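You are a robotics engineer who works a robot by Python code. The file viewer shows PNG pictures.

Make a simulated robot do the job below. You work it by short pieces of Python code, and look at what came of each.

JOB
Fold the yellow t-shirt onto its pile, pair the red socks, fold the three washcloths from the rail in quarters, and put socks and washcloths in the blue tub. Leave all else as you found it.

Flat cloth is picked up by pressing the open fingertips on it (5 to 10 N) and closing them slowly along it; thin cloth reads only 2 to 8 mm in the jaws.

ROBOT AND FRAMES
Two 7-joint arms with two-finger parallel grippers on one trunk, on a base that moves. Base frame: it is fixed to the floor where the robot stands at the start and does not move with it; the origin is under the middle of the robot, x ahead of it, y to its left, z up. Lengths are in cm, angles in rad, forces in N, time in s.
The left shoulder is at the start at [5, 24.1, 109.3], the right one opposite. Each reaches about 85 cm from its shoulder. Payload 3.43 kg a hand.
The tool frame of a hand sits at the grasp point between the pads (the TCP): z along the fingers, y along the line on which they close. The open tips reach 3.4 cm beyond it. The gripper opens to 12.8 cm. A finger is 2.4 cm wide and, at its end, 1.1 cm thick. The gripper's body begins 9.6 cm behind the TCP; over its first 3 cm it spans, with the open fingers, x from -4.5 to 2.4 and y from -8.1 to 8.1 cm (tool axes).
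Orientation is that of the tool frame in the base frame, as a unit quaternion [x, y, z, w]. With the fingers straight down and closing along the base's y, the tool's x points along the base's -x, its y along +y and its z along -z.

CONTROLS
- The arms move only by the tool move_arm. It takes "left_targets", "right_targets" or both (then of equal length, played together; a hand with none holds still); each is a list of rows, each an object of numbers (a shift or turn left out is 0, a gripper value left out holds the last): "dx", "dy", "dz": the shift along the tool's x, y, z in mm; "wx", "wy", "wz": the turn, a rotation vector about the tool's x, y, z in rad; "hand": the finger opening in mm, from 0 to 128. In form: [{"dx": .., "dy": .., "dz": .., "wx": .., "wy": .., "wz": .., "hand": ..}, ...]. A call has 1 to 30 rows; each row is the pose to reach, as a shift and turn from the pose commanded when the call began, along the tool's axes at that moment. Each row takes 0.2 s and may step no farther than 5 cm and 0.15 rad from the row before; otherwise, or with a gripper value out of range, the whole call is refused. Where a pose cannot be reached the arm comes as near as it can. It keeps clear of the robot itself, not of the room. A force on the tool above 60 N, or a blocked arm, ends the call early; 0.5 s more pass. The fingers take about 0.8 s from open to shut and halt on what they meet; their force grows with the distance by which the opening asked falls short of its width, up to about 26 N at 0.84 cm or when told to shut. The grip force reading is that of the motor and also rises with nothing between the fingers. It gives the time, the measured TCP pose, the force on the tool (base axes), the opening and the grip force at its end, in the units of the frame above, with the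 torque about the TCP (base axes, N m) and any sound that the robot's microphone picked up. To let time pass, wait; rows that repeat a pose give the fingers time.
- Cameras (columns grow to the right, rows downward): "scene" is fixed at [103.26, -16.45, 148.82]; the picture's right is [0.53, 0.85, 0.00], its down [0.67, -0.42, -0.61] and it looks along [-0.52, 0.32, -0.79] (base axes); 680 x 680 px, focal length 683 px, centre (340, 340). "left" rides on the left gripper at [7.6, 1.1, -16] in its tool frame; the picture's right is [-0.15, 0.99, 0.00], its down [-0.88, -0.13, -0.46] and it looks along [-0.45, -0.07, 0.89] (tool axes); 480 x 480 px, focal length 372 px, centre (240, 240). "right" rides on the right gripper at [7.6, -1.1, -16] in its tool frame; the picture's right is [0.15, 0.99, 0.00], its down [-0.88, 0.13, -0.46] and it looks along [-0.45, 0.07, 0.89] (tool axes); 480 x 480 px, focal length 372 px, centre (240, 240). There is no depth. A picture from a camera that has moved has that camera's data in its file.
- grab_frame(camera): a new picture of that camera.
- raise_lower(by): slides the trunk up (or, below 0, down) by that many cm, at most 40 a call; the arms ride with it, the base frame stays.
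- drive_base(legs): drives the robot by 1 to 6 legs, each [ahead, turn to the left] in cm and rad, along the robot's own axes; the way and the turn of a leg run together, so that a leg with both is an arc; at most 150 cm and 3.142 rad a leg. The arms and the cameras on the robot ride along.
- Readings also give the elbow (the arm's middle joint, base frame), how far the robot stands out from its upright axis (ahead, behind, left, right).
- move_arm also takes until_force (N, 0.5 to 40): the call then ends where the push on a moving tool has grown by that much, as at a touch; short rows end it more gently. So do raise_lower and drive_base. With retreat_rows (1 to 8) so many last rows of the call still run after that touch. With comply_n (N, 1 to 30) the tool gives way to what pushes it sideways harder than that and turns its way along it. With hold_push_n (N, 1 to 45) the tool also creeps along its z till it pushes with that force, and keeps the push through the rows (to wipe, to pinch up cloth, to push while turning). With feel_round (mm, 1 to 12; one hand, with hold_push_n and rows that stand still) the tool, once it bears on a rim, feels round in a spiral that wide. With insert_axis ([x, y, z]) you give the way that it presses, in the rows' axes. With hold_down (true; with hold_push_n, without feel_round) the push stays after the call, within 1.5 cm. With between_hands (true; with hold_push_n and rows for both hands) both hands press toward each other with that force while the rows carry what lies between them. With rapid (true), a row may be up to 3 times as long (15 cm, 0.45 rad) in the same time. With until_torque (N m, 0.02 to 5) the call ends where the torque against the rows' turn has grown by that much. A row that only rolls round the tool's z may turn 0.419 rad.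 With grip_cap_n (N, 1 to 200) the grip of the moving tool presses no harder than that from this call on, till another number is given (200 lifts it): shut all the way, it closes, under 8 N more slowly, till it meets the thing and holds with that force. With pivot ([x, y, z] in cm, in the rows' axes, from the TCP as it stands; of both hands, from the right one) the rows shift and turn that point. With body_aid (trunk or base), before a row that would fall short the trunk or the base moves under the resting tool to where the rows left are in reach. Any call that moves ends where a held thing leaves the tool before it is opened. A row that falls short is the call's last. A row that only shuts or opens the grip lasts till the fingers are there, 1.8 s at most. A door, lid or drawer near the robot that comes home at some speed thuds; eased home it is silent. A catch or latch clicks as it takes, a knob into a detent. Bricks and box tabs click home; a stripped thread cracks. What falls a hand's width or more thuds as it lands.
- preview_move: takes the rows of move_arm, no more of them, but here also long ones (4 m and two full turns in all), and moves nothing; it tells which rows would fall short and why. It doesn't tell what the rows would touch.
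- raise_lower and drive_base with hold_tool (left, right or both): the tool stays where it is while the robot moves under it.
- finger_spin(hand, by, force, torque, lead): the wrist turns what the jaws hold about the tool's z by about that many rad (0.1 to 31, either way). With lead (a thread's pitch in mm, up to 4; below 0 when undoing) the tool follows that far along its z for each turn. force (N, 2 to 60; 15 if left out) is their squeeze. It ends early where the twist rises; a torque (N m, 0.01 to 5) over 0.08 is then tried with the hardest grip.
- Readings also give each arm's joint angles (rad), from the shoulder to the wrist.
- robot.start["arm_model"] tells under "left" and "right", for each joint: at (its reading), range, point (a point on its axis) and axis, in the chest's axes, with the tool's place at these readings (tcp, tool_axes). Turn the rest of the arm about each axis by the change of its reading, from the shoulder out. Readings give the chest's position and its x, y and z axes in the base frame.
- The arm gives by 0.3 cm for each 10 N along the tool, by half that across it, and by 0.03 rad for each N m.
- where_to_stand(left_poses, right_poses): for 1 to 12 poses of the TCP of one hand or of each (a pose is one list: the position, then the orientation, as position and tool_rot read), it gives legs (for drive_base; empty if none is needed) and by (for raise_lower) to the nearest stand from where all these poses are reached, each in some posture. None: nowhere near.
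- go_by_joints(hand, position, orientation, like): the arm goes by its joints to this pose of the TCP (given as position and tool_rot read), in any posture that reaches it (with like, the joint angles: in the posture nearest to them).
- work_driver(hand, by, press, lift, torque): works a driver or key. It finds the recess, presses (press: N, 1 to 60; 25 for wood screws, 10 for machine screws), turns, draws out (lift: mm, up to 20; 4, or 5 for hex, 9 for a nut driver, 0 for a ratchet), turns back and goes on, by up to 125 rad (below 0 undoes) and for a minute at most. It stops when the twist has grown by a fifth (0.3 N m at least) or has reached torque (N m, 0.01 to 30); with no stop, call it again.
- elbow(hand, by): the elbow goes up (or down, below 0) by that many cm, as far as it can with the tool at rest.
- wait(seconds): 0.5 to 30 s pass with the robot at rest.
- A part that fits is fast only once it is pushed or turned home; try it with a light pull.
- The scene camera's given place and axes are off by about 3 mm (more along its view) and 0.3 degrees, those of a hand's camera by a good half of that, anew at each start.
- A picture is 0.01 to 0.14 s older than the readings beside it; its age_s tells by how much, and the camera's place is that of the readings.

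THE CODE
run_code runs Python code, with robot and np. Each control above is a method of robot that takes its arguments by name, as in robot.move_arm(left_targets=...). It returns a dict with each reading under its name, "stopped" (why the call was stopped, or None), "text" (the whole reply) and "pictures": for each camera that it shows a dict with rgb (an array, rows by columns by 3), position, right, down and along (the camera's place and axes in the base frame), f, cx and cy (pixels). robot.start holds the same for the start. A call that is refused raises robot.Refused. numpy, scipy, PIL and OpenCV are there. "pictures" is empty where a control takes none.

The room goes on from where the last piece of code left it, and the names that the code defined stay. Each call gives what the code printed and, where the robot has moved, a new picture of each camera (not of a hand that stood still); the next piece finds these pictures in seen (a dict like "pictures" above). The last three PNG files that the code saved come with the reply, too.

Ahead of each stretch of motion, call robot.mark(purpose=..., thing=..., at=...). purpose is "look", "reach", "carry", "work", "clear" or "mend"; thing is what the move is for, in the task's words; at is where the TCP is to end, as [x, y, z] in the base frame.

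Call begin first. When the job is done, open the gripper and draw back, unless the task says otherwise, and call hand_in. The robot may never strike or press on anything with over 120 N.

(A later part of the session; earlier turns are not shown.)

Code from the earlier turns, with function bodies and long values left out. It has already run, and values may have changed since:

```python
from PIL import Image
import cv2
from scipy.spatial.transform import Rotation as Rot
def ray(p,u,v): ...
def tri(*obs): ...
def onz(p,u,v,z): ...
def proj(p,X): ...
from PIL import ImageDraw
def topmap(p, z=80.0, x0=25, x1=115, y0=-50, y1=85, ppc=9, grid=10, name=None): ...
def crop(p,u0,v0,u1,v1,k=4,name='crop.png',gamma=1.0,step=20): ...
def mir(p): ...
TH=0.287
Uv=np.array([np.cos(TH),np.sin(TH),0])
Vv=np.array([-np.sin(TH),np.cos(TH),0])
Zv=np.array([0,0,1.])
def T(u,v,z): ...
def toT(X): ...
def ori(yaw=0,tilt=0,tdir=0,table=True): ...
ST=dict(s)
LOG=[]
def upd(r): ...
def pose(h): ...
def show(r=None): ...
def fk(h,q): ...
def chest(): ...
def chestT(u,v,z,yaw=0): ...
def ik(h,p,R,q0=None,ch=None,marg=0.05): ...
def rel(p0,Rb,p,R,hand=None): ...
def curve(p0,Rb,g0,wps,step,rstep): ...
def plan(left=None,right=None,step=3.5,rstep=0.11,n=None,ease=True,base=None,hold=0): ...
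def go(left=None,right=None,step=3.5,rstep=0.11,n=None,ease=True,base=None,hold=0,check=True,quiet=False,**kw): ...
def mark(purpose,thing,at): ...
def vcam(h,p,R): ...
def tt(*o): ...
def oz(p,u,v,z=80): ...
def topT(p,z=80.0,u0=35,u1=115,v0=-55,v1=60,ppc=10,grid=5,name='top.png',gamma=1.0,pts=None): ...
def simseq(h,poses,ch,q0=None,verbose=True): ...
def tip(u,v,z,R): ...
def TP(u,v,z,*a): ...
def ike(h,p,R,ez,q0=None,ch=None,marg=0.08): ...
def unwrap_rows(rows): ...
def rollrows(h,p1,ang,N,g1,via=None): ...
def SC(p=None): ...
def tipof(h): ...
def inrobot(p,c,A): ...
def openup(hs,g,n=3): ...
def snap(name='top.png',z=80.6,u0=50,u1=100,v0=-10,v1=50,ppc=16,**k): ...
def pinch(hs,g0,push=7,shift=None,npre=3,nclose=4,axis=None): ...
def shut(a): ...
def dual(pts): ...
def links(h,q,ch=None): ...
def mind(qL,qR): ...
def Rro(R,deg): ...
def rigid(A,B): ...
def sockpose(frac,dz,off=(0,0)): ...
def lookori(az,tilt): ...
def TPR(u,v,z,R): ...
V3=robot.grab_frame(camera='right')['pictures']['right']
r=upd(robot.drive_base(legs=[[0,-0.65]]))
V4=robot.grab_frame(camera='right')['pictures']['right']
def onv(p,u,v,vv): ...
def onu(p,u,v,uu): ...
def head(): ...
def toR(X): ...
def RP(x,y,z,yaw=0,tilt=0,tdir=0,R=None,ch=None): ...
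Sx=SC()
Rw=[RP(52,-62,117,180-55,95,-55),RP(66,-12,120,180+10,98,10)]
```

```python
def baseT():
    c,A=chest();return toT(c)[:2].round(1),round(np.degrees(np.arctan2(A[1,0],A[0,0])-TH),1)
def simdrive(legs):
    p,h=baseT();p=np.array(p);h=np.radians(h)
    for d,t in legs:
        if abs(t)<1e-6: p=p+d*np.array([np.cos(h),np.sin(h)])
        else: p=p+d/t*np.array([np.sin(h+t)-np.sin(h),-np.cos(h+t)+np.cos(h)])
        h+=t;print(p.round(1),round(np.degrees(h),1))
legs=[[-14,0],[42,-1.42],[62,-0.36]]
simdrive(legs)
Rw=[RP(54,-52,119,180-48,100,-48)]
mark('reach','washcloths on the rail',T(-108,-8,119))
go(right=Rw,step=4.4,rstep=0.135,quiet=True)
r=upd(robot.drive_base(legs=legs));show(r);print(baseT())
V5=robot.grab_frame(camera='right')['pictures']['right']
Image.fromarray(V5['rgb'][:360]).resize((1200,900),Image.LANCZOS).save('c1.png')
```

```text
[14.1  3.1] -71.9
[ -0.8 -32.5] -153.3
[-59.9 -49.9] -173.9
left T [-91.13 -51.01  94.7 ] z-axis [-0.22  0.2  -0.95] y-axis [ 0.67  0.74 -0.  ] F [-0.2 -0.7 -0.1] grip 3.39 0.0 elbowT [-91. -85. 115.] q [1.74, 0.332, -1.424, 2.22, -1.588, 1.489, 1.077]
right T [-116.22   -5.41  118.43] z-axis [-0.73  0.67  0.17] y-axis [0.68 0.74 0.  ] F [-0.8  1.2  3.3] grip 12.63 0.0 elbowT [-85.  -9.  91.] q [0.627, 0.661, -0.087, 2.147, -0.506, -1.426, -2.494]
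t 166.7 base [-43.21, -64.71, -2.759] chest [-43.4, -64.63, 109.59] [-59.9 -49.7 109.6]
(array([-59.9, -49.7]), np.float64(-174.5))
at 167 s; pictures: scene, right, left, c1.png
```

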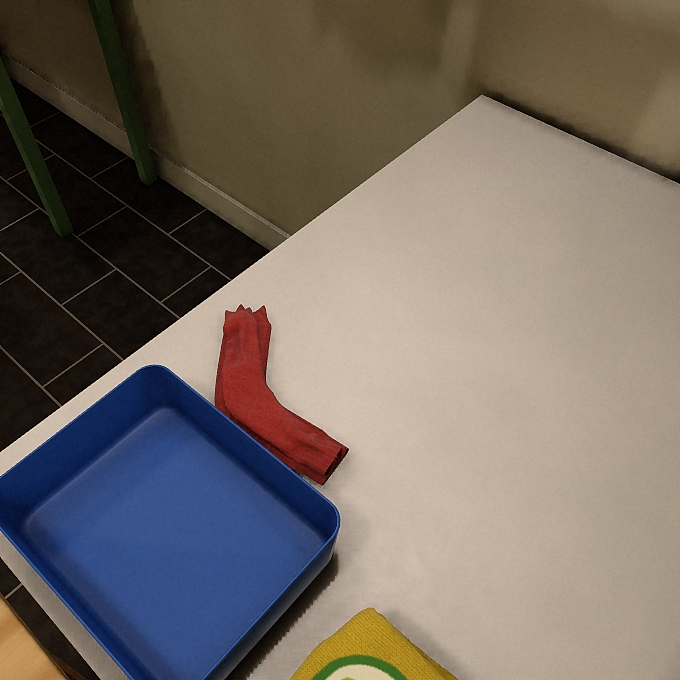

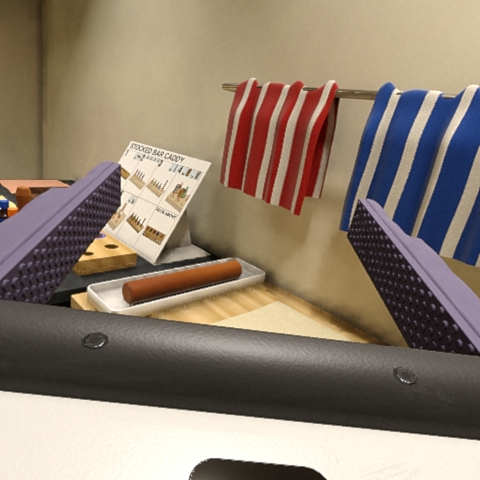

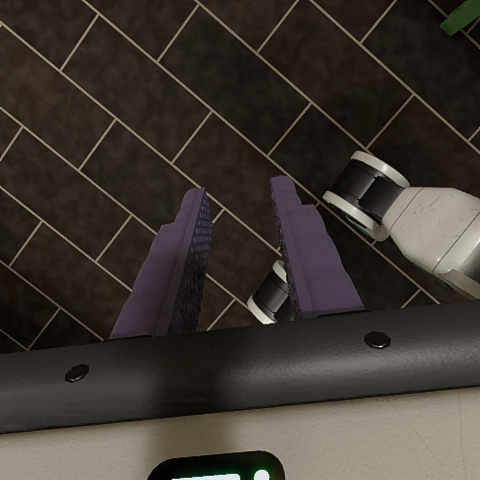

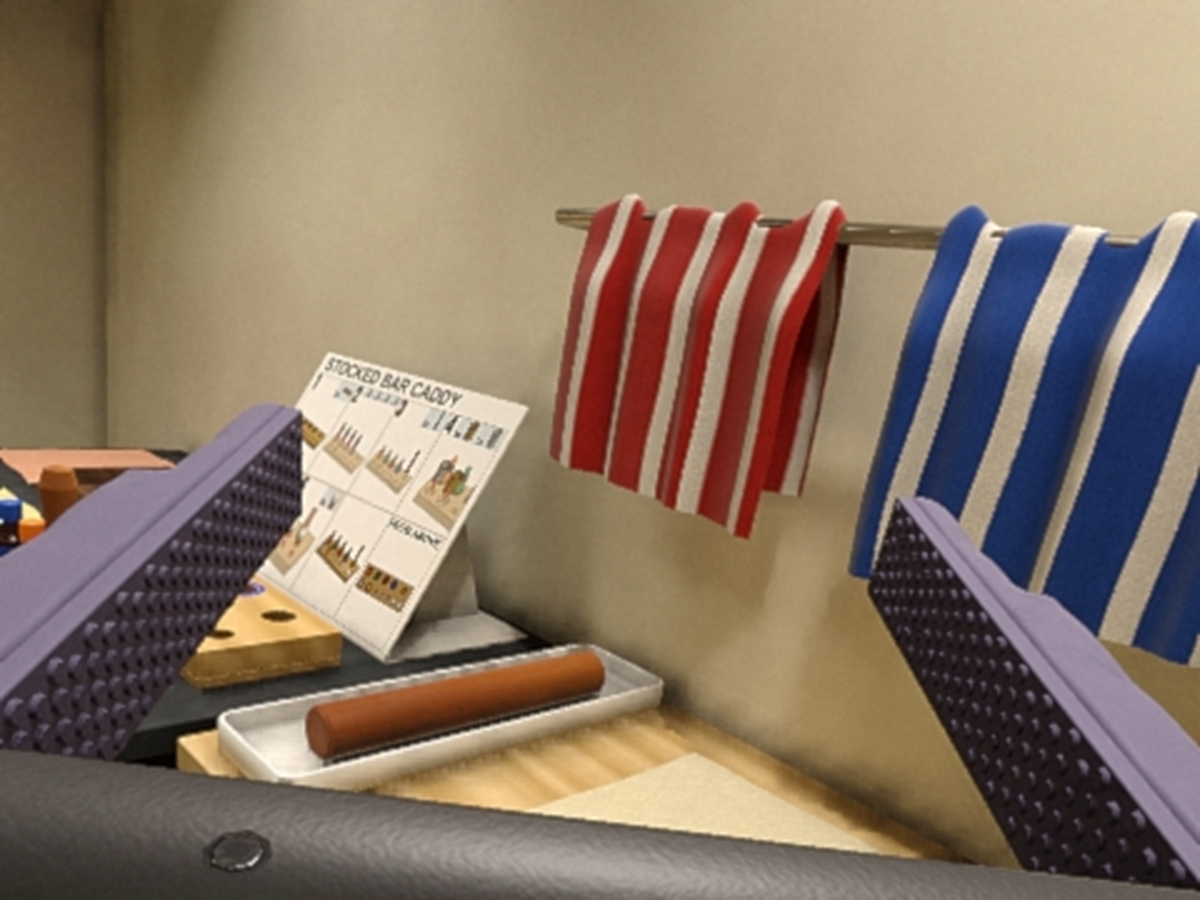

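```python
crop(V5,200,60,480,280,4,'c1.png',0.8,20);crop(V4,330,0,480,130,7,'c2.png',0.8,10)
print('red FL',tt((V4,354,31),(V5,221,182)))
print('red FR',tt((V4,395.5,50),(V5,300,215)))
print('red BR',tt((V4,413,41),(V5,319,198)))
print('blue FL',tt((V4,417,58),(V5,340,229)))
print('tbl corner',tt((V4,259,91),(V5,71,295)))
print('mat corner',tt((V4,375,112),(V5,278,301)))
print('legs',oz(SC(),65,235,0),oz(SC(),150,184,0))
```

```text
red FL (array([-172.9,   45. ,  109.2]), array([0.33, 0.33]))
red FR (array([-145.4,   41.5,  108.4]), array([0.25, 0.25]))
red BR (array([-147. ,   49.3,  111.2]), array([0.3, 0.3]))
blue FL (array([-137.3,   43.2,  107.9]), array([0.35, 0.35]))
tbl corner (array([-172. ,    8.4,   86.6]), array([0.19, 0.19]))
mat corner (array([-150. ,   46.7,   86.4]), array([0.5, 0.5]))
legs [-75.4  14.6   0. ] [-75.1  47.9   0. ]
at 167 s; pictures: c1.png, c2.png
```

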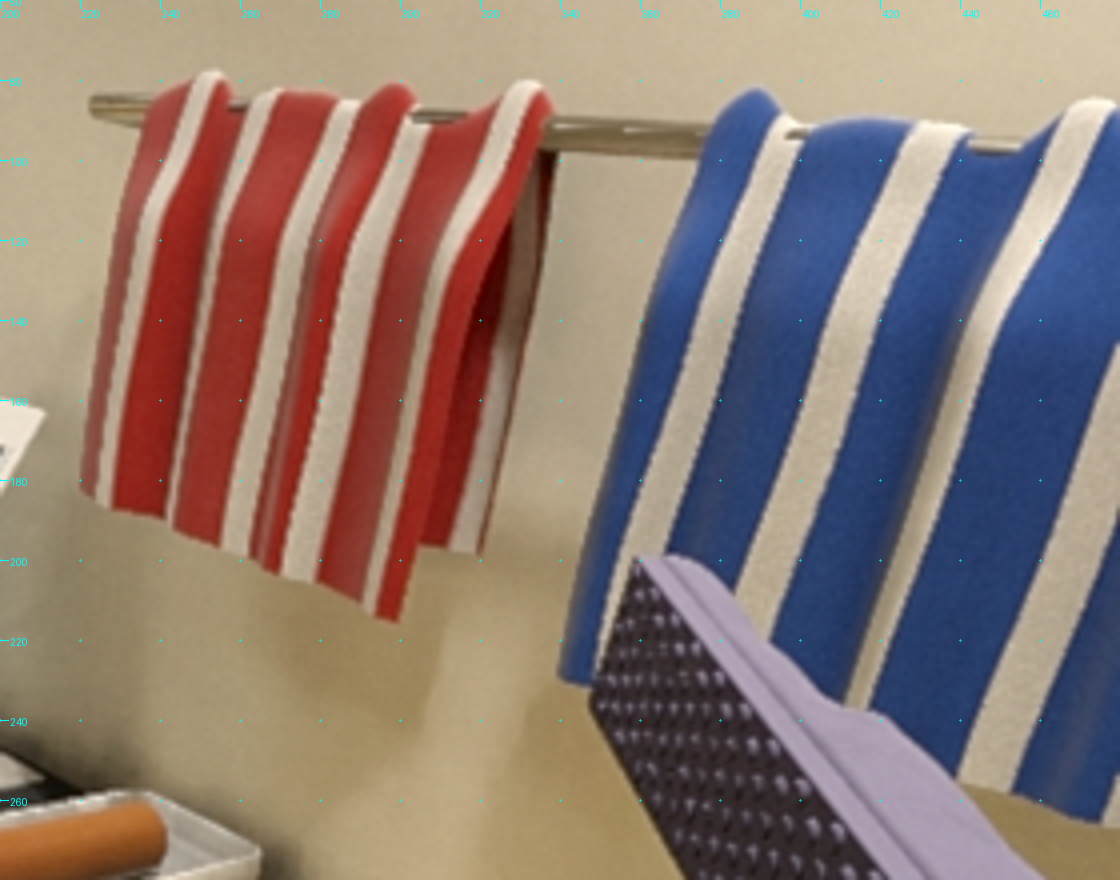

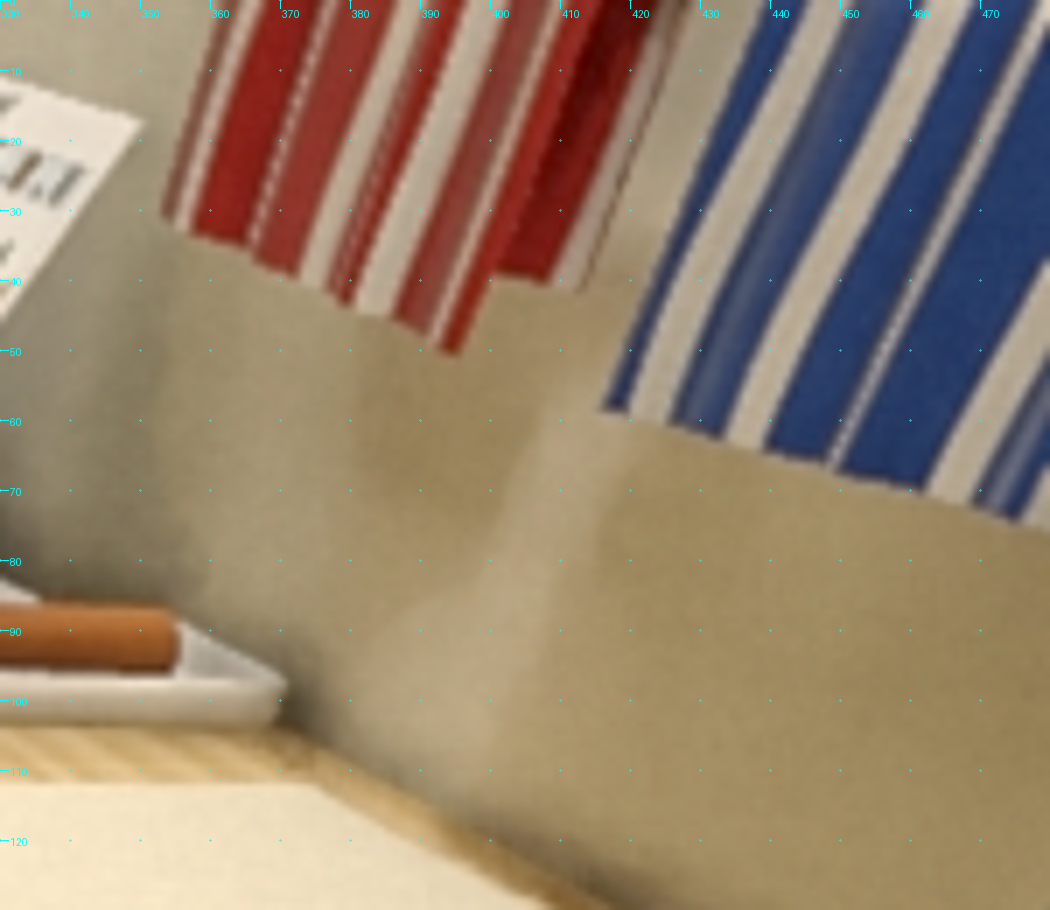

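```python
for vv in (45,46,47):
    print(vv,'rail',onv(V5,345,93.5,vv),onv(V5,345,89,vv),onv(V5,345,98,vv),onv(V5,226,86,vv),'red top',onv(V5,236,86,vv),onv(V5,338,88,vv),'humps',onv(V5,252,77,vv),onv(V5,299,80,vv),onv(V5,331,80,vv),'blue',onv(V5,378,92,vv),onv(V5,389,82,vv),onv(V5,474,85,vv))
print(toT(V5['position']))
```

```text
45 rail [-143.5   45.   131.1] [-143.7   45.   131.9] [-143.3   45.   130.4] [-175.8   45.   131.3] red top [-172.4   45.   131.4] [-145.2   45.   132. ] humps [-167.6   45.   133.5] [-154.4   45.   133.2] [-147.    45.   133.3] blue [-137.3   45.   131.7] [-135.8   45.   133.3] [-123.    45.   133.2]
46 rail [-144.1   46.   131.3] [-144.3   46.   132. ] [-143.9   46.   130.5] [-176.9   46.   131.5] red top [-173.4   46.   131.6] [-145.8   46.   132.2] humps [-168.6   46.   133.6] [-155.2   46.   133.3] [-147.7   46.   133.5] blue [-137.8   46.   131.8] [-136.3   46.   133.5] [-123.3   46.   133.4]
47 rail [-144.7   47.   131.4] [-144.9   47.   132.2] [-144.5   47.   130.6] [-178.1   47.   131.6] red top [-174.5   47.   131.7] [-146.5   47.   132.3] humps [-169.6   47.   133.8] [-156.    47.   133.5] [-148.4   47.   133.7] blue [-138.3   47.   131.9] [-136.8   47.   133.6] [-123.6   47.   133.6]
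[-104.37337643  -17.85468268  123.1       ]
at 167 s; pictures: none, as the robot has not moved
```

```python
c,A=chest()
for zc in (109.6,118):
  ch=(np.array([c[0],c[1],zc]),A)
  for yl in (90,270):
    print('--',zc,yl)
    simseq('left',[RP(45,8,115,(132+yl)/2,35,0),RP(50,12,138,yl,60,0),RP(71,12,131,yl,58,0),RP(50,13,138,yl,58,0),RP(75,13,105,yl,55,0),RP(55,13,83,yl,30,0)],ch)
  simseq('right',[RP(58,-30,128,110,80,-25),RP(50,-12,138,90,60,0),RP(71,-12,131,90,58,0),RP(50,-13,138,90,58,0),RP(75,-13,105,90,55,0),RP(55,-13,83,90,30,0)],ch)
```

```text
-- 109.6 90
left [-102.   -61.8  117.8] err 0.00 elbow [-85. -88. 126.] maxv -86 [ 2.15  0.45 -1.26  1.84 -1.52  1.87  0.19]
left [-105.6  -66.2  139.7] err 0.00 elbow [-80. -87. 132.] maxv -87 [ 2.44  0.42 -1.23  1.43 -1.77  1.81 -0.61]
left [-126.6  -68.2  132.8] err 0.00 elbow [-87. -81. 128.] maxv -81 [ 2.18  0.19 -1.38  0.85 -1.94  1.39 -0.93]
left [-105.6  -67.2  139.8] err 0.00 elbow [-79. -87. 132.] maxv -83 [ 2.45  0.42 -1.23  1.39 -1.75  1.82 -0.64]
left [-130.5  -69.6  107. ] err 0.00 elbow [-90. -88. 116.] maxv -88 [ 1.78  0.43 -1.55  1.34 -2.2   1.15 -0.54]
left [-111.7  -67.8   85.9] err 0.00 elbow [-87. -94. 109.] maxv -89 [ 1.57  0.64 -1.67  1.92 -2.12  1.35 -0.21]
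-- 109.6 270
left [-102.   -61.8  117.8] err 0.00 elbow [-85. -88. 126.] maxv -86 [ 2.17  0.46 -1.29  1.84 -1.5   1.84  1.76]
left [-105.6  -66.2  139.7] err 0.00 elbow [-80. -87. 132.] maxv -87 [ 2.44  0.42 -1.23  1.43 -1.77  1.81  2.53]
left [-126.6  -68.2  132.8] err 0.00 elbow [-87. -81. 128.] maxv -81 [ 2.18  0.19 -1.37  0.85 -1.94  1.39  2.22]
left [-105.6  -67.2  139.8] err 0.00 elbow [-80. -87. 132.] maxv -83 [ 2.45  0.42 -1.23  1.39 -1.75  1.82  2.5 ]
left [-130.5  -69.6  107. ] err 0.00 elbow [-90. -88. 116.] maxv -88 [ 1.78  0.43 -1.55  1.34 -2.2   1.15  2.61]
left [-111.7  -67.8   85.9] err 0.00 elbow [-87. -94. 109.] maxv -89 [ 1.56  0.64 -1.67  1.92 -2.12  1.35  2.93]
right [-117.4  -26.6  128.6] err 0.00 elbow [-97. -30. 103.] maxv -11 [ 1.3  -0.   -0.17  1.96 -0.47 -1.92 -2.25]
right [-107.9  -42.3  139.7] err 11.70 elbow [-86. -38. 131.] maxv -35 [ 2.32 -0.35  0.36  0.64 -0.47 -1.96 -1.49]
right [-128.9  -44.3  132.8] err 7.81 elbow [-94. -38. 119.] maxv -38 [ 1.84 -0.3   0.15  0.85 -0.32 -1.67 -1.48]
right [-108.1  -41.3  139.8] err 11.52 elbow [-85. -38. 132.] maxv -38 [ 2.4  -0.35  0.56  0.54 -0.65 -1.96 -1.53]
right [-133.1  -43.7  107. ] err 10.47 elbow [-94. -38.  98.] maxv -38 [ 1.12 -0.3   0.02  1.34 -0.3  -1.5  -1.52]
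right [-114.2  -41.9   85.9] err 0.00 elbow [-82. -39.  85.] maxv -38 [ 0.49 -0.35 -0.11  1.92 -0.37 -1.9  -1.59]
-- 118 90
left [-102.   -61.8  117.8] err 0.00 elbow [-86. -90. 131.] maxv -86 [ 2.03  0.51 -1.36  2.05 -1.62  1.75  0.33]
left [-105.6  -66.2  139.7] err 0.00 elbow [-81. -90. 137.] maxv -90 [ 2.33  0.54 -1.27  1.77 -1.78  1.76 -0.4 ]
left [-126.6  -68.2  132.8] err 0.00 elbow [-88. -86. 132.] maxv -86 [ 2.06  0.36 -1.45  1.21 -2.01  1.34 -0.7 ]
left [-105.6  -67.2  139.8] err 0.00 elbow [-80. -91. 137.] maxv -87 [ 2.34  0.56 -1.27  1.74 -1.75  1.77 -0.43]
left [-130.5  -69.6  107. ] err 0.00 elbow [-90. -89. 121.] maxv -89 [ 1.67  0.46 -1.65  1.4  -2.34  1.05 -0.38]
left [-111.7  -67.8   85.9] err 0.00 elbow [-87. -93. 114.] maxv -90 [ 1.44  0.61 -1.78  1.85 -2.3   1.21 -0.13]
-- 118 270
left [-102.   -61.8  117.8] err 0.00 elbow [-86. -90. 131.] maxv -86 [ 2.02  0.5  -1.35  2.05 -1.63  1.76  1.9 ]
left [-105.6  -66.2  139.7] err 0.00 elbow [-82. -90. 137.] maxv -90 [ 2.27  0.52 -1.2   1.77 -1.83  1.81  2.73]
left [-126.6  -68.2  132.8] err 0.00 elbow [-88. -86. 131.] maxv -86 [ 2.02  0.35 -1.37  1.21 -2.06  1.38  2.42]
left [-105.6  -67.2  139.8] err 0.00 elbow [-82. -90. 136.] maxv -87 [ 2.28  0.54 -1.2   1.74 -1.8   1.82  2.7 ]
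left [-130.5  -69.6  107. ] err 0.00 elbow [-90. -89. 120.] maxv -89 [ 1.62  0.46 -1.57  1.4  -2.37  1.09  2.72]
left [-111.7  -67.8   85.9] err 0.00 elbow [-86. -93. 112.] maxv -90 [ 1.34  0.62 -1.66  1.85 -2.34  1.27  2.95]
right [-117.4  -26.6  128.6] err 0.00 elbow [-94. -29. 103.] maxv -11 [ 1.01  0.02 -0.2   2.14 -0.49 -1.83 -2.19]
right [-107.9  -42.3  139.7] err 15.61 elbow [-95. -40. 115.] maxv -31 [ 1.42 -0.35 -0.11  1.8  -0.36 -1.96 -1.54]
right [-128.9  -44.3  132.8] err 11.80 elbow [-96. -38. 119.] maxv -38 [ 1.52 -0.31  0.04  1.21 -0.3  -1.72 -1.5 ]
right [-108.1  -41.3  139.8] err 16.49 elbow [-95. -40. 116.] maxv -39 [ 1.45 -0.35 -0.07  1.76 -0.37 -1.96 -1.58]
right [-133.1  -43.7  107. ] err 13.84 elbow [-91. -37. 101.] maxv -37 [ 0.91 -0.27 -0.03  1.4  -0.28 -1.37 -1.5 ]
right [-114.2  -41.9   85.9] err 0.00 elbow [-77. -37.  91.] maxv -37 [ 0.31 -0.31 -0.12  1.85 -0.33 -1.66 -1.54]
at 167 s; pictures: none, as the robot has not moved
```

```python
Lw=[RP(45,8,115,110,35,0)+(50,),RP(50,12,138,90,60,0)+(52,)]
Rw=[RP(58,-34,130,112,78,-25)+(90,),RP(50,-12,138,90,60,0)+(52,)]
a=plan(left=Lw,right=Rw,step=4.2,rstep=0.135);print(len(a['left_targets']),robot.preview_move(**a)['text'])
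qr=ike('right',*Rw[-1][:2],131,q0=[2.4,0.45,-1.25,1.5,1.75,-1.8,-0.6]);print(qr[0].round(2),qr[1],toR(qr[3]))
q0=np.array(ST['right_joint angles'])
for t in np.linspace(0,1,6):
    P=links('right',q0+(qr[0]-q0)*t);print(toT(P[1]).round(),toT(P[3]).round())
```

```text
15 right hand would fall short: row 11, 12, 13, 14, 15 (row 11: the arm would meet the robot's body; short by 2.3 cm and 0.087 rad; another posture of the arm reaches the last pose; with body_aid the robot looks for a place from which the rows are in reach)
[ 2.35  0.38 -1.09  1.43  1.26 -1.9  -0.63] 1.8491102276787106e-05 [ 25.20423256 -33.97442653 131.01124931]
[-85.  -9.  91.] [-109.  -12.  117.]
[-91. -11.  97.] [-114.  -19.  121.]
[-95. -13. 105.] [-115.  -27.  127.]
[-96. -15. 114.] [-112.  -34.  134.]
[-94. -17. 123.] [-107.  -39.  140.]
[-88. -18. 131.] [-99. -41. 145.]
at 167 s; pictures: scene
```

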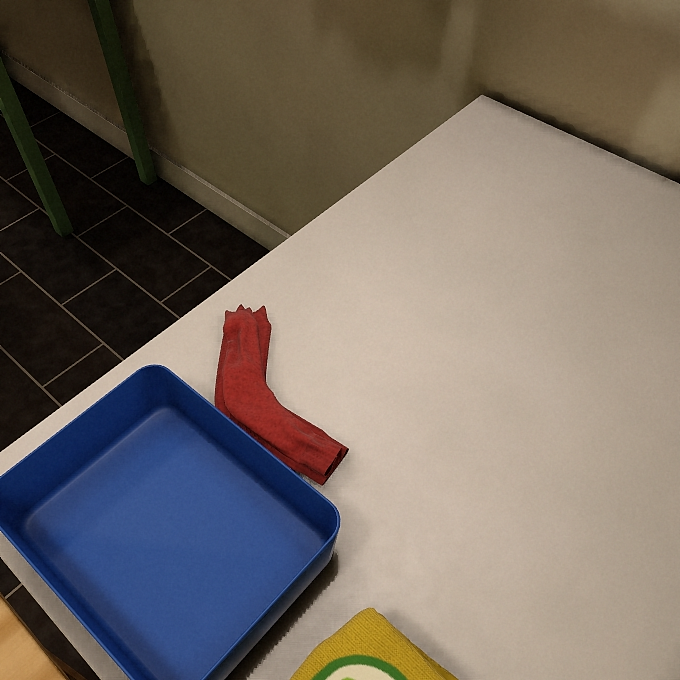

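```python
qr=ike('right',*Rw[-1][:2],134,q0=[2.44,0.45,-1.4,1.43,1.45,-1.8,-0.6]);print(qr[0].round(2),qr[1],toR(qr[3]))
mark('reach','washcloths on the rail',T(-75,44,133))
r=upd(robot.go_by_joints(hand='right',position=[float(x) for x in Rw[-1][0]],orientation=[float(x) for x in Rw[-1][1].as_quat()],like=[float(x) for x in qr[0]]))
pr_,Rr_=pose('right')
go(left=Lw,right=[(pr_,Rr_,90),(pr_,Rr_,52)],step=4.4,rstep=0.135,quiet=True)
legs=[[41.2,-np.radians(95.5)]];simdrive(legs)
r=upd(robot.drive_base(legs=legs));show(r);print(baseT())
```

```text
[ 2.57  0.44 -1.43  1.43  1.51 -1.69 -0.59] 4.496210961663857e-06 [ 20.35584589 -35.65156918 133.9959025 ]
[-87.1 -25.1] -270.0
left T [-99.03  21.81 139.73] z-axis [ 0.    0.86 -0.5 ] y-axis [ 0.   -0.5  -0.86] F [ 1.5 -2.1 -0.5] grip 5.11 0.0 elbowT [-122.   -4.  134.] q [2.55, 0.442, -1.398, 1.426, -1.649, 1.707, -0.597]
right T [-74.99  21.81 139.72] z-axis [-0.    0.87 -0.5 ] y-axis [-0.   -0.5  -0.87] F [1.9 1.3 1.5] grip 5.14 0.0 elbowT [-51.  -5. 134.] q [2.576, 0.445, -1.436, 1.431, 1.517, -1.679, -0.585]
t 178.4 base [-76.11, -48.37, 1.858] chest [-76.2, -48.81, 109.64] [-86.9 -25.2 109.6]
(array([-86.9, -25.2]), np.float64(90.1))
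at 178 s; pictures: scene, right, left
```

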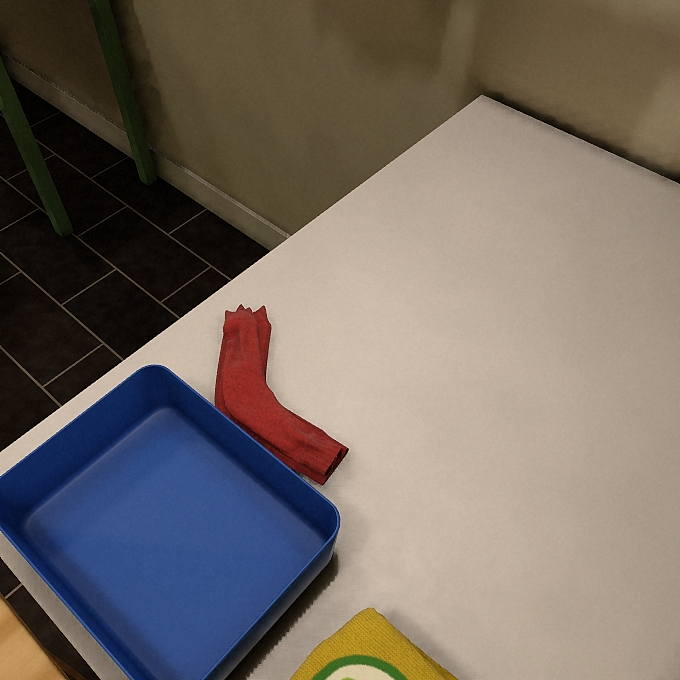

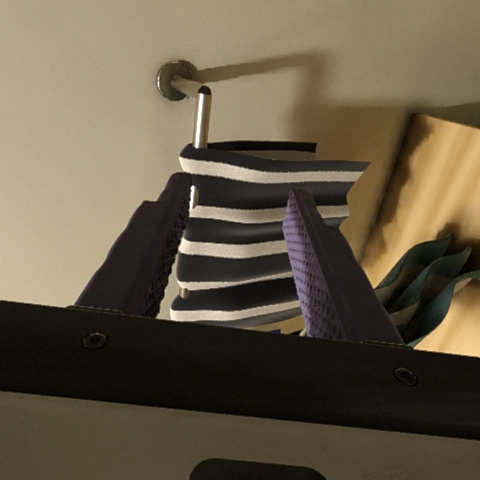

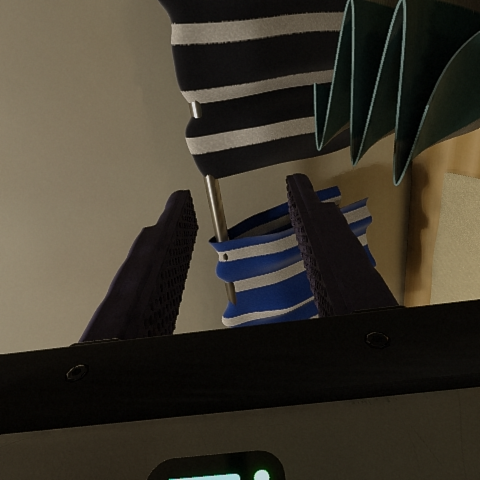

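```python
R6=seen['right'];M6=seen['left']
def frontT(p,vv,u0,u1,z0,z1,ppc=16,grid=5,name='front.png',gamma=1.0):
    H=int((z1-z0)*ppc);W=int((u1-u0)*ppc);r,c=np.mgrid[0:H,0:W]
    X=(u0+c/ppc)[...,None]*Uv+vv*Vv+(z1-r/ppc)[...,None]*Zv
    uv=proj(p,X).astype(np.float32);zz=(X-p['position'])@p['along']; uv[zz<1]=-10
    im=cv2.remap(p['rgb'],uv[...,0]-0.5,uv[...,1]-0.5,cv2.INTER_CUBIC);im=((im/255.)**gamma*255).astype(np.uint8)
    I=Image.fromarray(im);d=ImageDraw.Draw(I,'RGBA')
    for x in np.arange(np.ceil(u0/grid)*grid,u1,grid):
        d.line([((x-u0)*ppc,0),((x-u0)*ppc,H)],fill=(0,255,255,60));d.text(((x-u0)*ppc+2,2),'%g'%x,fill=(0,255,255,255))
    for y in np.arange(np.ceil(z0/grid)*grid,z1,grid):
        d.line([(0,(z1-y)*ppc),(W,(z1-y)*ppc)],fill=(0,255,255,60));d.text((2,(z1-y)*ppc),'%g'%y,fill=(0,255,255,255))
    I.save(name);return I
crop(R6,140,40,480,360,3,'c1.png',0.7,20);crop(M6,140,0,480,340,3,'c2.png',0.5,20)
```

```text
at 178 s; pictures: c1.png, c2.png
```

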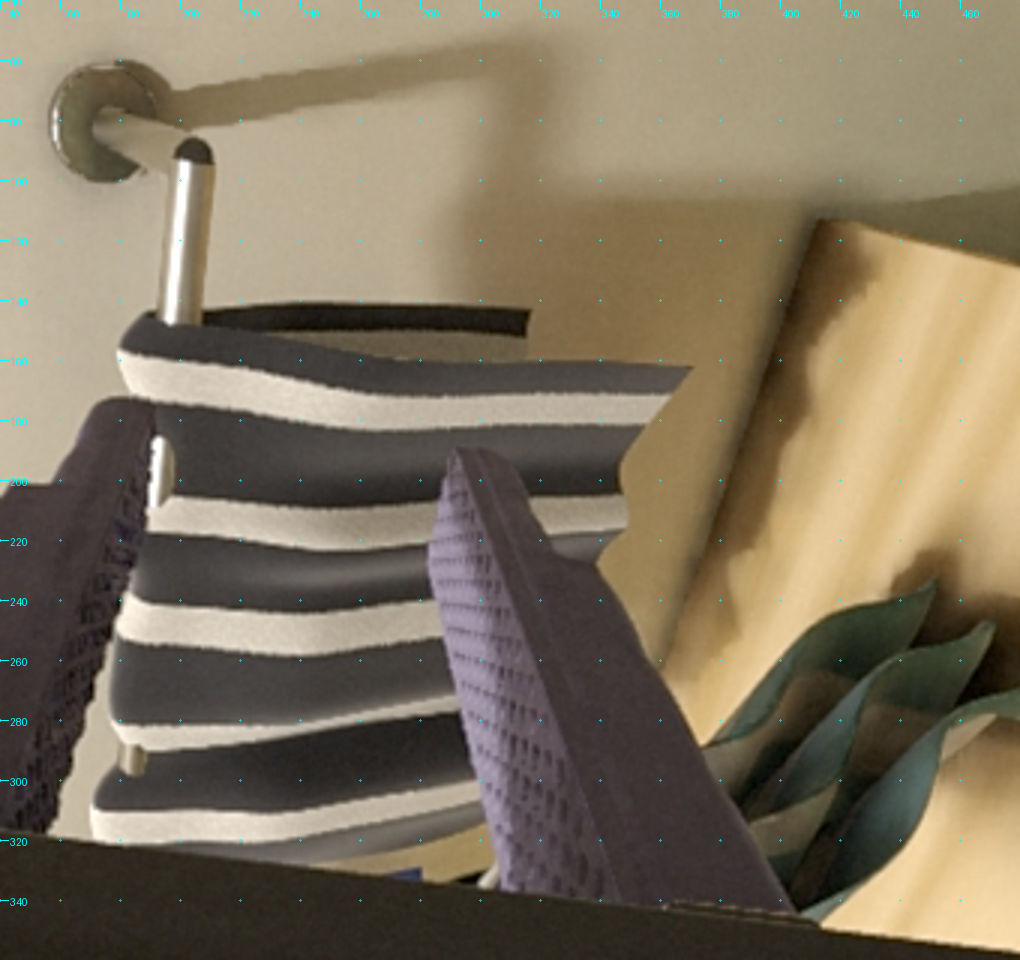

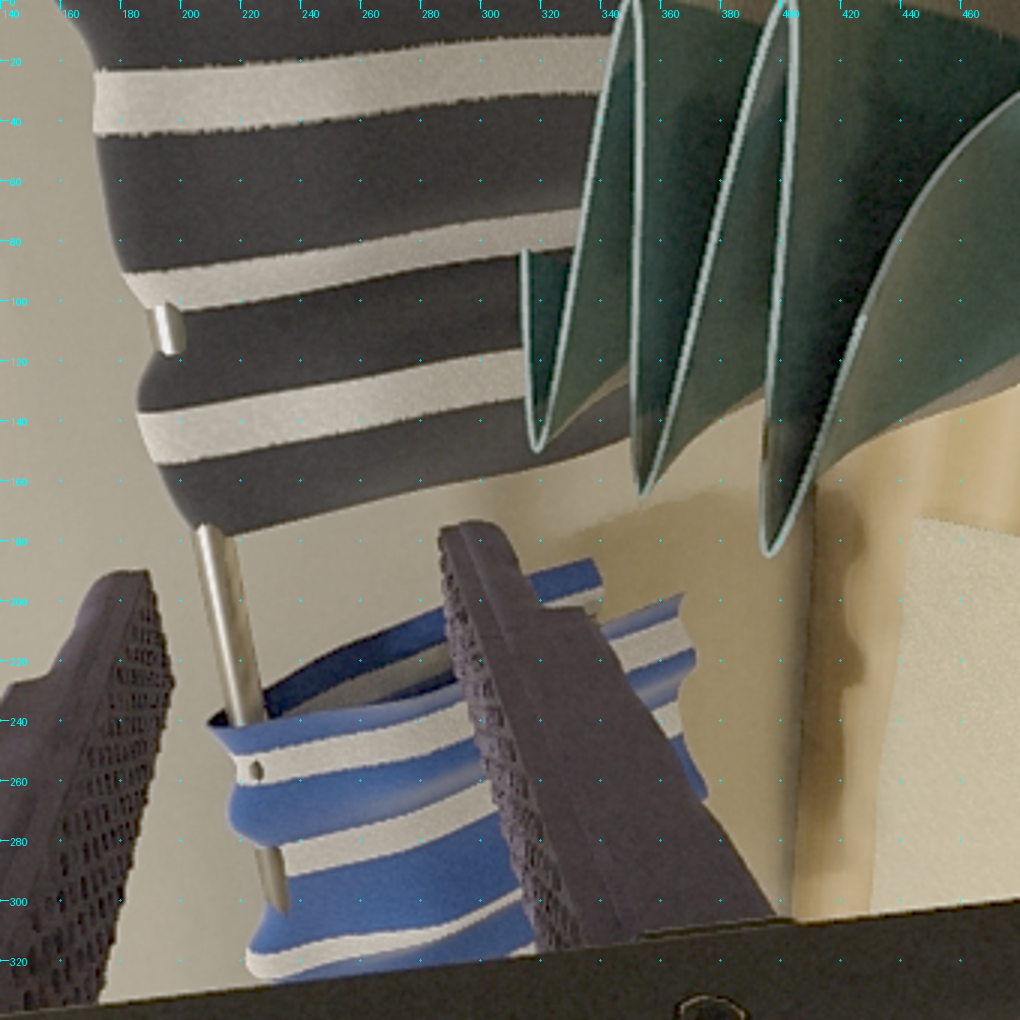

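```python
print('rail patch',tt((R6,184,293),(M6,195.5,109)))
print('stripe',tt((R6,171,309),(M6,186,137)))
print('blue FL vs V5 hump',tt((V5,474,85),(M6,217,270)))
for n,(u,v) in dict(b1=(452,233),b2=(470,247),tblc=(413,113)).items(): print(n,oz(R6,u,v,86.5))
print('vase base V4',oz(V4,458,180,86.5),oz(V4,479,197,86.5))
for z in (112,116,120,124): print(z,[oz(M6,u,v,z).tolist() for u,v in[(315,83),(318,150),(354,164),(396,184),(351,0),(403,0),(479,31)]])
for vv in (45.5,46.5): print(vv,'rail',onv(R6,203,120,vv),onv(M6,215,205,vv),'edges',onv(R6,199,148,vv),onv(M6,211,176,vv),onv(M6,222,241,vv))
for vv in (41.5,43,44.5): print('FR',onv(R6,371,162,vv))
for vv in (48,49.3,50.5): print('BR',onv(R6,317,143,vv))
print('flange',onv(R6,177,80,54))
frontT(R6,45,-110,-60,100,140,name='c1.png',gamma=0.7);frontT(M6,45,-140,-80,100,140,name='c2.png',gamma=0.55)
```

```text
rail patch (array([-96.2,  44.5, 131.3]), array([0.13, 0.13]))
stripe (array([-98.7,  44.9, 132.8]), array([0.13, 0.13]))
blue FL vs V5 hump (array([-121.1,   48.8,  132. ]), array([3.34, 3.34]))
b1 [-89.5  37.5  86.5]
b2 [-90.3  34.   86.5]
tblc [-73.   52.3  86.5]
vase base V4 [-99.4  33.4  86.5] [-91.   31.1  86.5]
112 [[-96.9, 48.6, 112.0], [-105.8, 48.7, 112.0], [-106.7, 41.8, 112.0], [-108.0, 35.3, 112.0], [-88.6, 42.0, 112.0], [-89.7, 35.4, 112.0], [-93.1, 27.8, 112.0]]
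116 [[-96.2, 43.8, 116.0], [-104.1, 43.9, 116.0], [-104.9, 37.8, 116.0], [-106.1, 32.1, 116.0], [-88.9, 38.0, 116.0], [-89.9, 32.2, 116.0], [-92.9, 25.5, 116.0]]
120 [[-95.6, 39.1, 120.0], [-102.5, 39.2, 120.0], [-103.2, 33.9, 120.0], [-104.2, 28.9, 120.0], [-89.3, 34.0, 120.0], [-90.1, 28.9, 120.0], [-92.7, 23.1, 120.0]]
124 [[-95.0, 34.3, 124.0], [-100.9, 34.4, 124.0], [-101.4, 29.9, 124.0], [-102.3, 25.6, 124.0], [-89.6, 30.1, 124.0], [-90.3, 25.7, 124.0], [-92.5, 20.8, 124.0]]
45.5 rail [-74.5  45.5 130.5] [-107.2   45.5  130.6] edges [-77.5  45.5 130.7] [-103.7   45.5  130.4] [-112.1   45.5  130.6]
46.5 rail [-74.7  46.5 130.1] [-107.7   46.5  130.2] edges [-77.8  46.5 130.2] [-104.    46.5  130. ] [-112.6   46.5  130.2]
FR [-78.2  41.5 107.1]
FR [-78.7  43.  105.2]
FR [-79.2  44.5 103.3]
BR [-77.4  48.  111.4]
BR [-77.8  49.3 110.1]
BR [-78.1  50.5 109. ]
flange [-71.7  54.  130.3]
at 178 s; pictures: c1.png, c2.png
```

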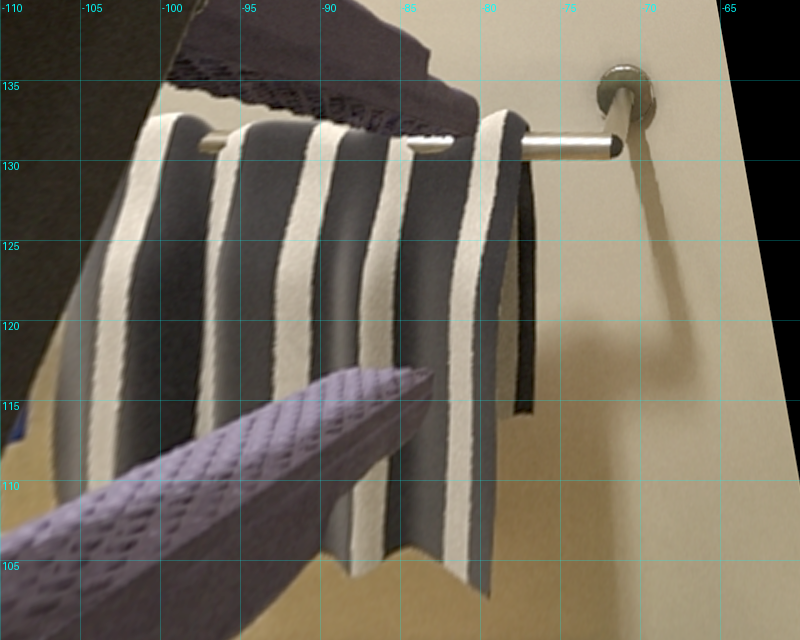

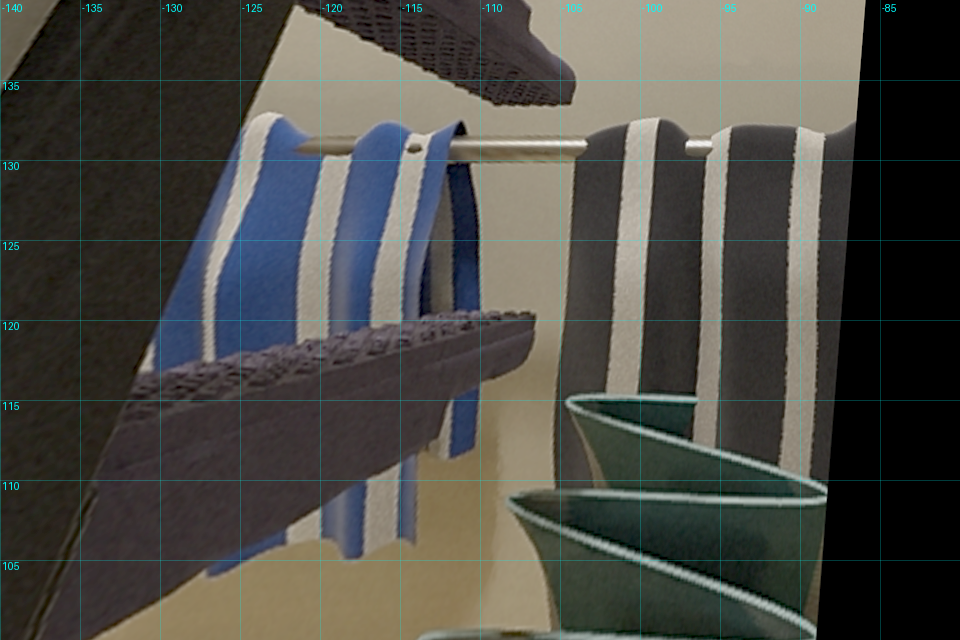

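```python
RAILV,RAILZ=45.0,131.0
def railpose(u,s,t=55,off=0):
    """tip s cm past the rail's middle along the fingers"""
    R=ori(180,t,90);tr=np.radians(t)
    return tip(u,RAILV+s*np.sin(tr)+off*np.cos(tr),RAILZ-s*np.cos(tr)+off*np.sin(tr),R),R
mark('reach','dark striped washcloth',railpose(-80.2,1.5)[0])
go(left=[railpose(-100.8,-9)],right=[railpose(-80.2,-9)],step=3)
R7=robot.grab_frame(camera='right')['pictures']['right'];M7=robot.grab_frame(camera='left')['pictures']['left']
crop(R7,140,0,480,360,3,'c1.png',0.7,20);crop(M7,140,0,480,340,3,'c2.png',0.5,20)
```

```text
left T [-100.77   34.83  138.05] z-axis [-0.    0.82 -0.57] y-axis [-0.   -0.57 -0.82] F [ 1.6 -2.7  0.2] grip 5.11 0.0 elbowT [-118.    0.  132.] q [2.389, 0.278, -1.468, 0.946, -1.719, 1.546, -0.911]
right T [-80.14  34.85 138.07] z-axis [ 0.    0.82 -0.57] y-axis [-0.   -0.57 -0.82] F [ 1.7 -0.2 -0.4] grip 5.14 0.0 elbowT [-62.   0. 133.] q [2.414, 0.084, -1.513, 0.794, 1.452, -1.524, -0.86]
t 180.4 base [-76.12, -48.36, 1.858] chest [-76.18, -48.78, 109.62] [-86.9 -25.2 109.6]
at 180 s; pictures: scene, right, left, c1.png, c2.png
```

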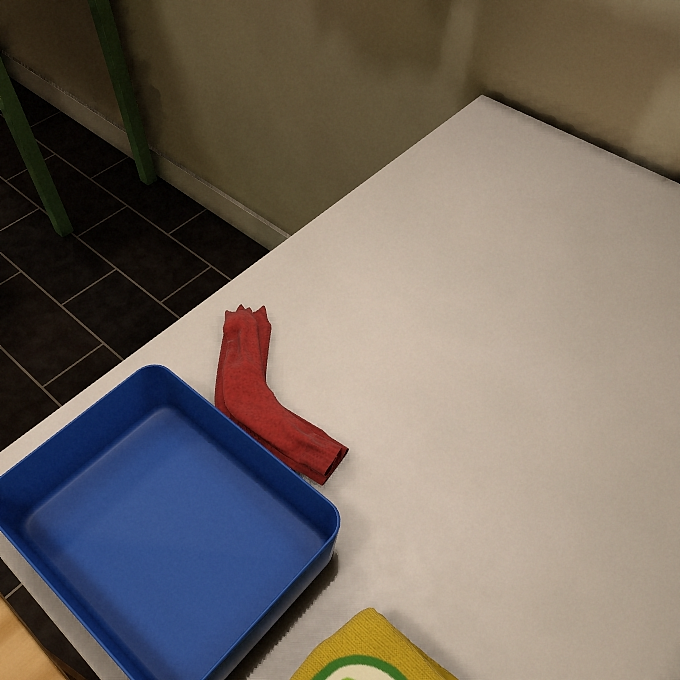

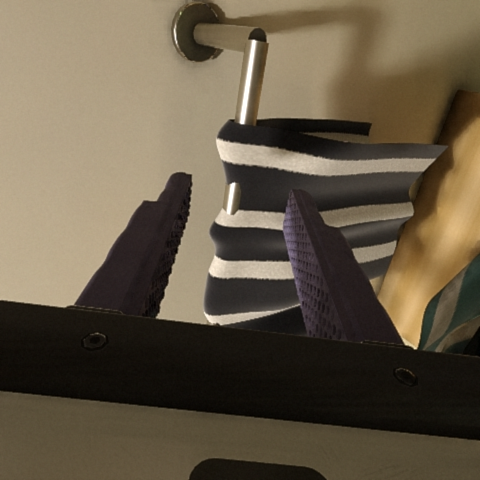

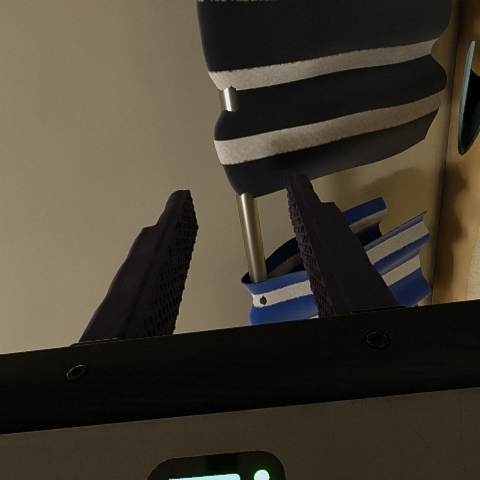

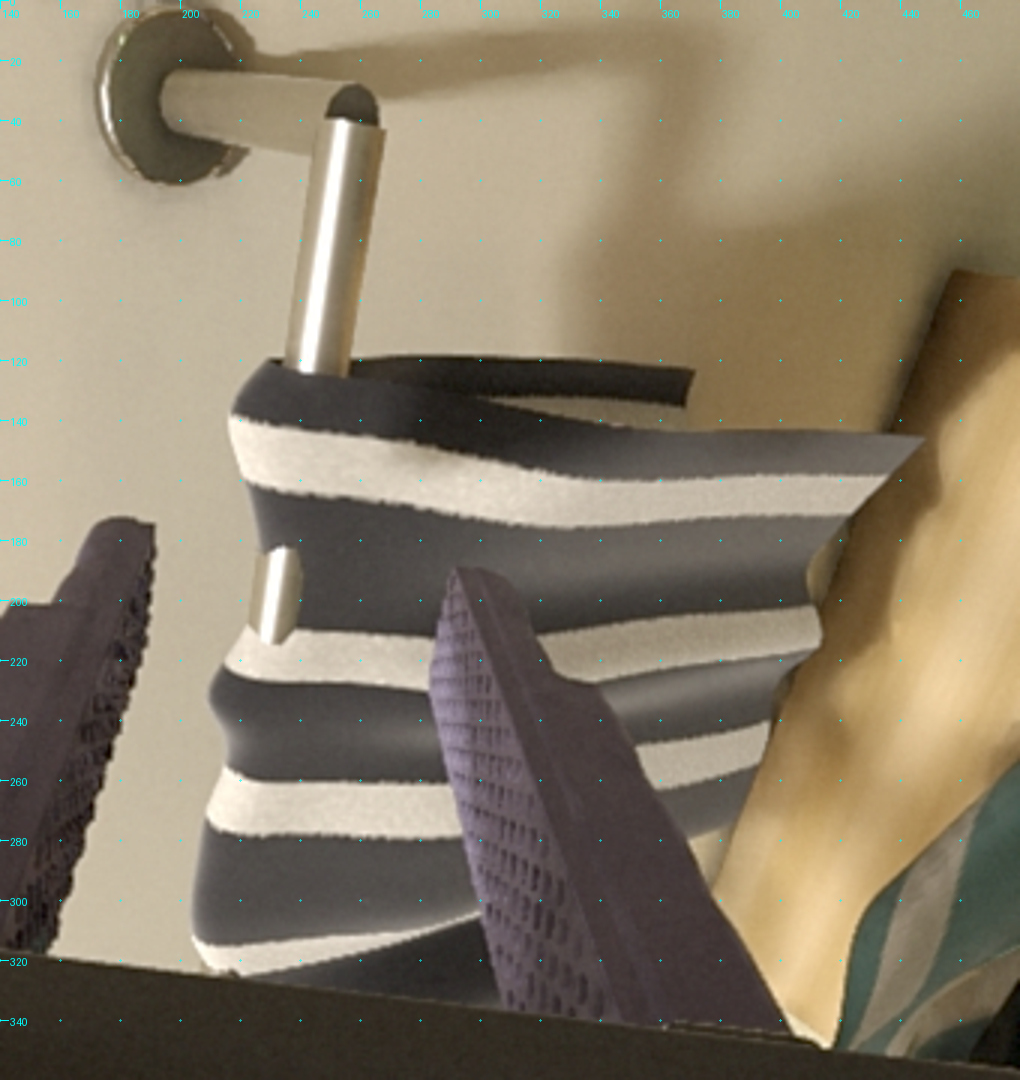

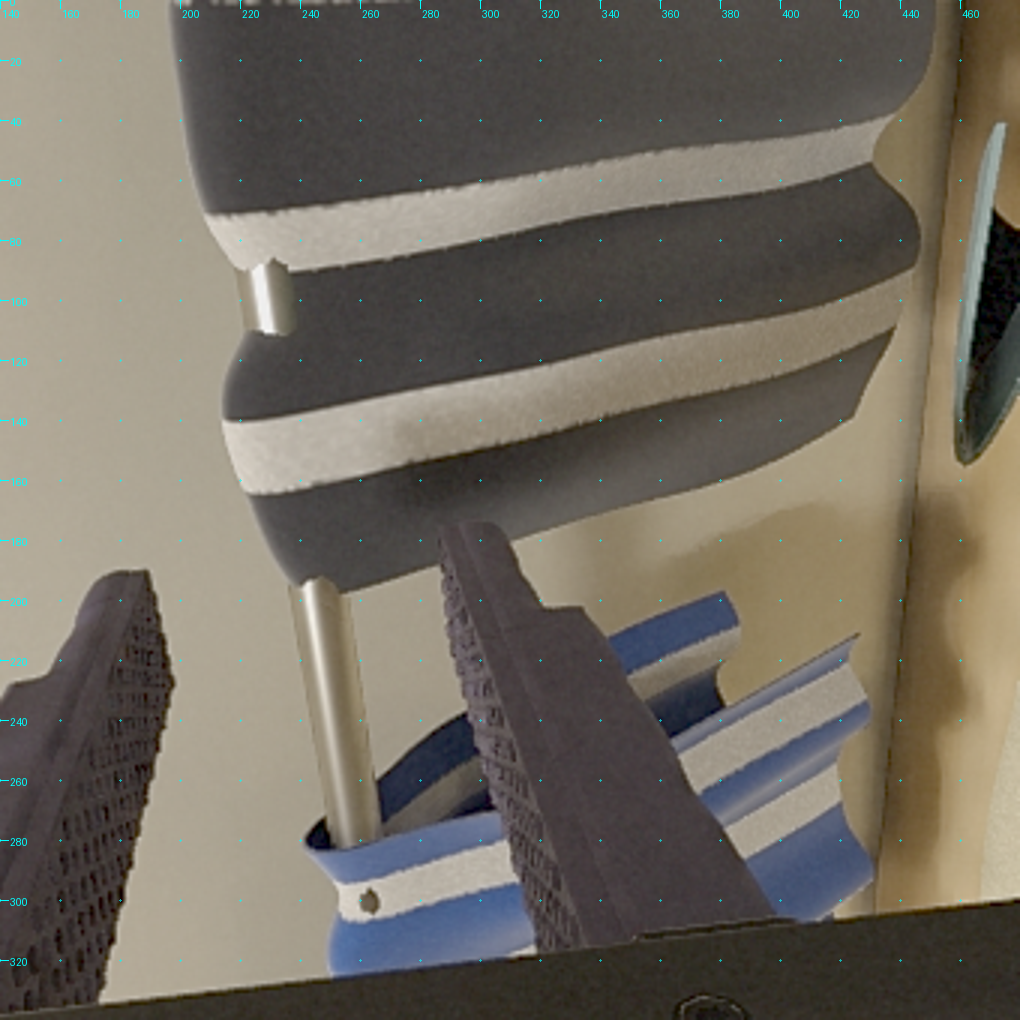

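```python
print('vase',tt((M6,318.5,150),(M7,462,154)),tt((M6,315,83),(M7,473,41)))
print('FR',tt((R6,371,162),(R7,448,145)),'BR',tt((R6,317,143),(R7,371,123)))
print('rail end',tt((R6,204,93),(R7,258,40)),'patch',tt((R6,193,197),(R7,232,198)),tt((M6,195.5,109),(M7,229,99)))
print('blue FR',tt((M6,367,197),(M7,426,211)),'BR',tt((M6,337,186),(M7,381,197)),'spot',tt((M6,225,257),(M7,263,300)))
print('FL',[onv(M7,424,139,vv) for vv in(43,44.5,46)])
print('flange',tt((R6,177,80),(R7,198,31)))
```

```text
vase (array([-99.4,  30.1, 127.6]), array([0.01, 0.01])) (array([-94.5,  30.3, 127.4]), array([0.01, 0.01]))
FR (array([-78. ,  40.9, 107.8]), array([0., 0.])) BR (array([-77.5,  48.3, 111. ]), array([0.01, 0.01]))
rail end (array([-71.7,  44.5, 131.2]), array([0.04, 0.04])) patch (array([-83. ,  44.7, 131.3]), array([0.03, 0.03])) (array([-96.2,  44.8, 131. ]), array([0.02, 0.02]))
blue FR (array([-112.2,   42. ,  109.4]), array([0.04, 0.04])) BR (array([-111.8,   47.8,  109.5]), array([0.02, 0.02])) spot (array([-113.5,   44.1,  131.2]), array([0.01, 0.01]))
FL [array([-104.4,   43. ,  109.2]), array([-105.1,   44.5,  106.6]), array([-105.9,   46. ,  104.1])]
flange (array([-71.6,  54. , 130.4]), array([0.03, 0.03]))
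at 180 s; pictures: none, as the robot has not moved
```

```python
RAILV,RAILZ=44.9,131.1
mark('reach','dark striped washcloth',railpose(-80.2,1.5)[0])
go(left=[railpose(-100.9,1.5,54)],right=[railpose(-80.1,1.5,54)],step=2.0,quiet=True)
def closeon(hs,cap,g=0,n=1):
    a={}
    for h in hs:
        p,R=pose(h);a[h+'_targets']=[rel(p,R,p,R,g) for _ in range(n)]
    r=upd(robot.move_arm(**a,grip_cap_n=cap));show(r);return r
r=closeon(['left','right'],6)
for hh,nm in(('right','c1.png'),('left','c2.png')): crop(robot.grab_frame(camera=hh)['pictures'][hh],140,40,420,330,3,nm,0.55,20)
```

```text
left T [-100.92   43.32  132.16] z-axis [ 0.    0.81 -0.59] y-axis [ 0.   -0.59 -0.81] F [ 2.2 -5.2 -0.2] grip 1.61 7.9 elbowT [-115.    4.  129.] q [2.234, 0.185, -1.506, 0.73, -1.763, 1.377, -1.016]
right T [-80.14  43.3  132.2 ] z-axis [ 0.    0.8  -0.59] y-axis [-0.   -0.59 -0.8 ] F [ 1.5 -0.8  1.2] grip 1.57 7.4 elbowT [-67.   4. 129.] q [2.244, -0.058, -1.517, 0.48, 1.388, -1.374, -1.021]
t 185.2 base [-76.12, -48.36, 1.858] chest [-76.19, -48.8, 109.61] [-86.9 -25.2 109.6]
at 185 s; pictures: scene, right, left, c1.png, c2.png
```

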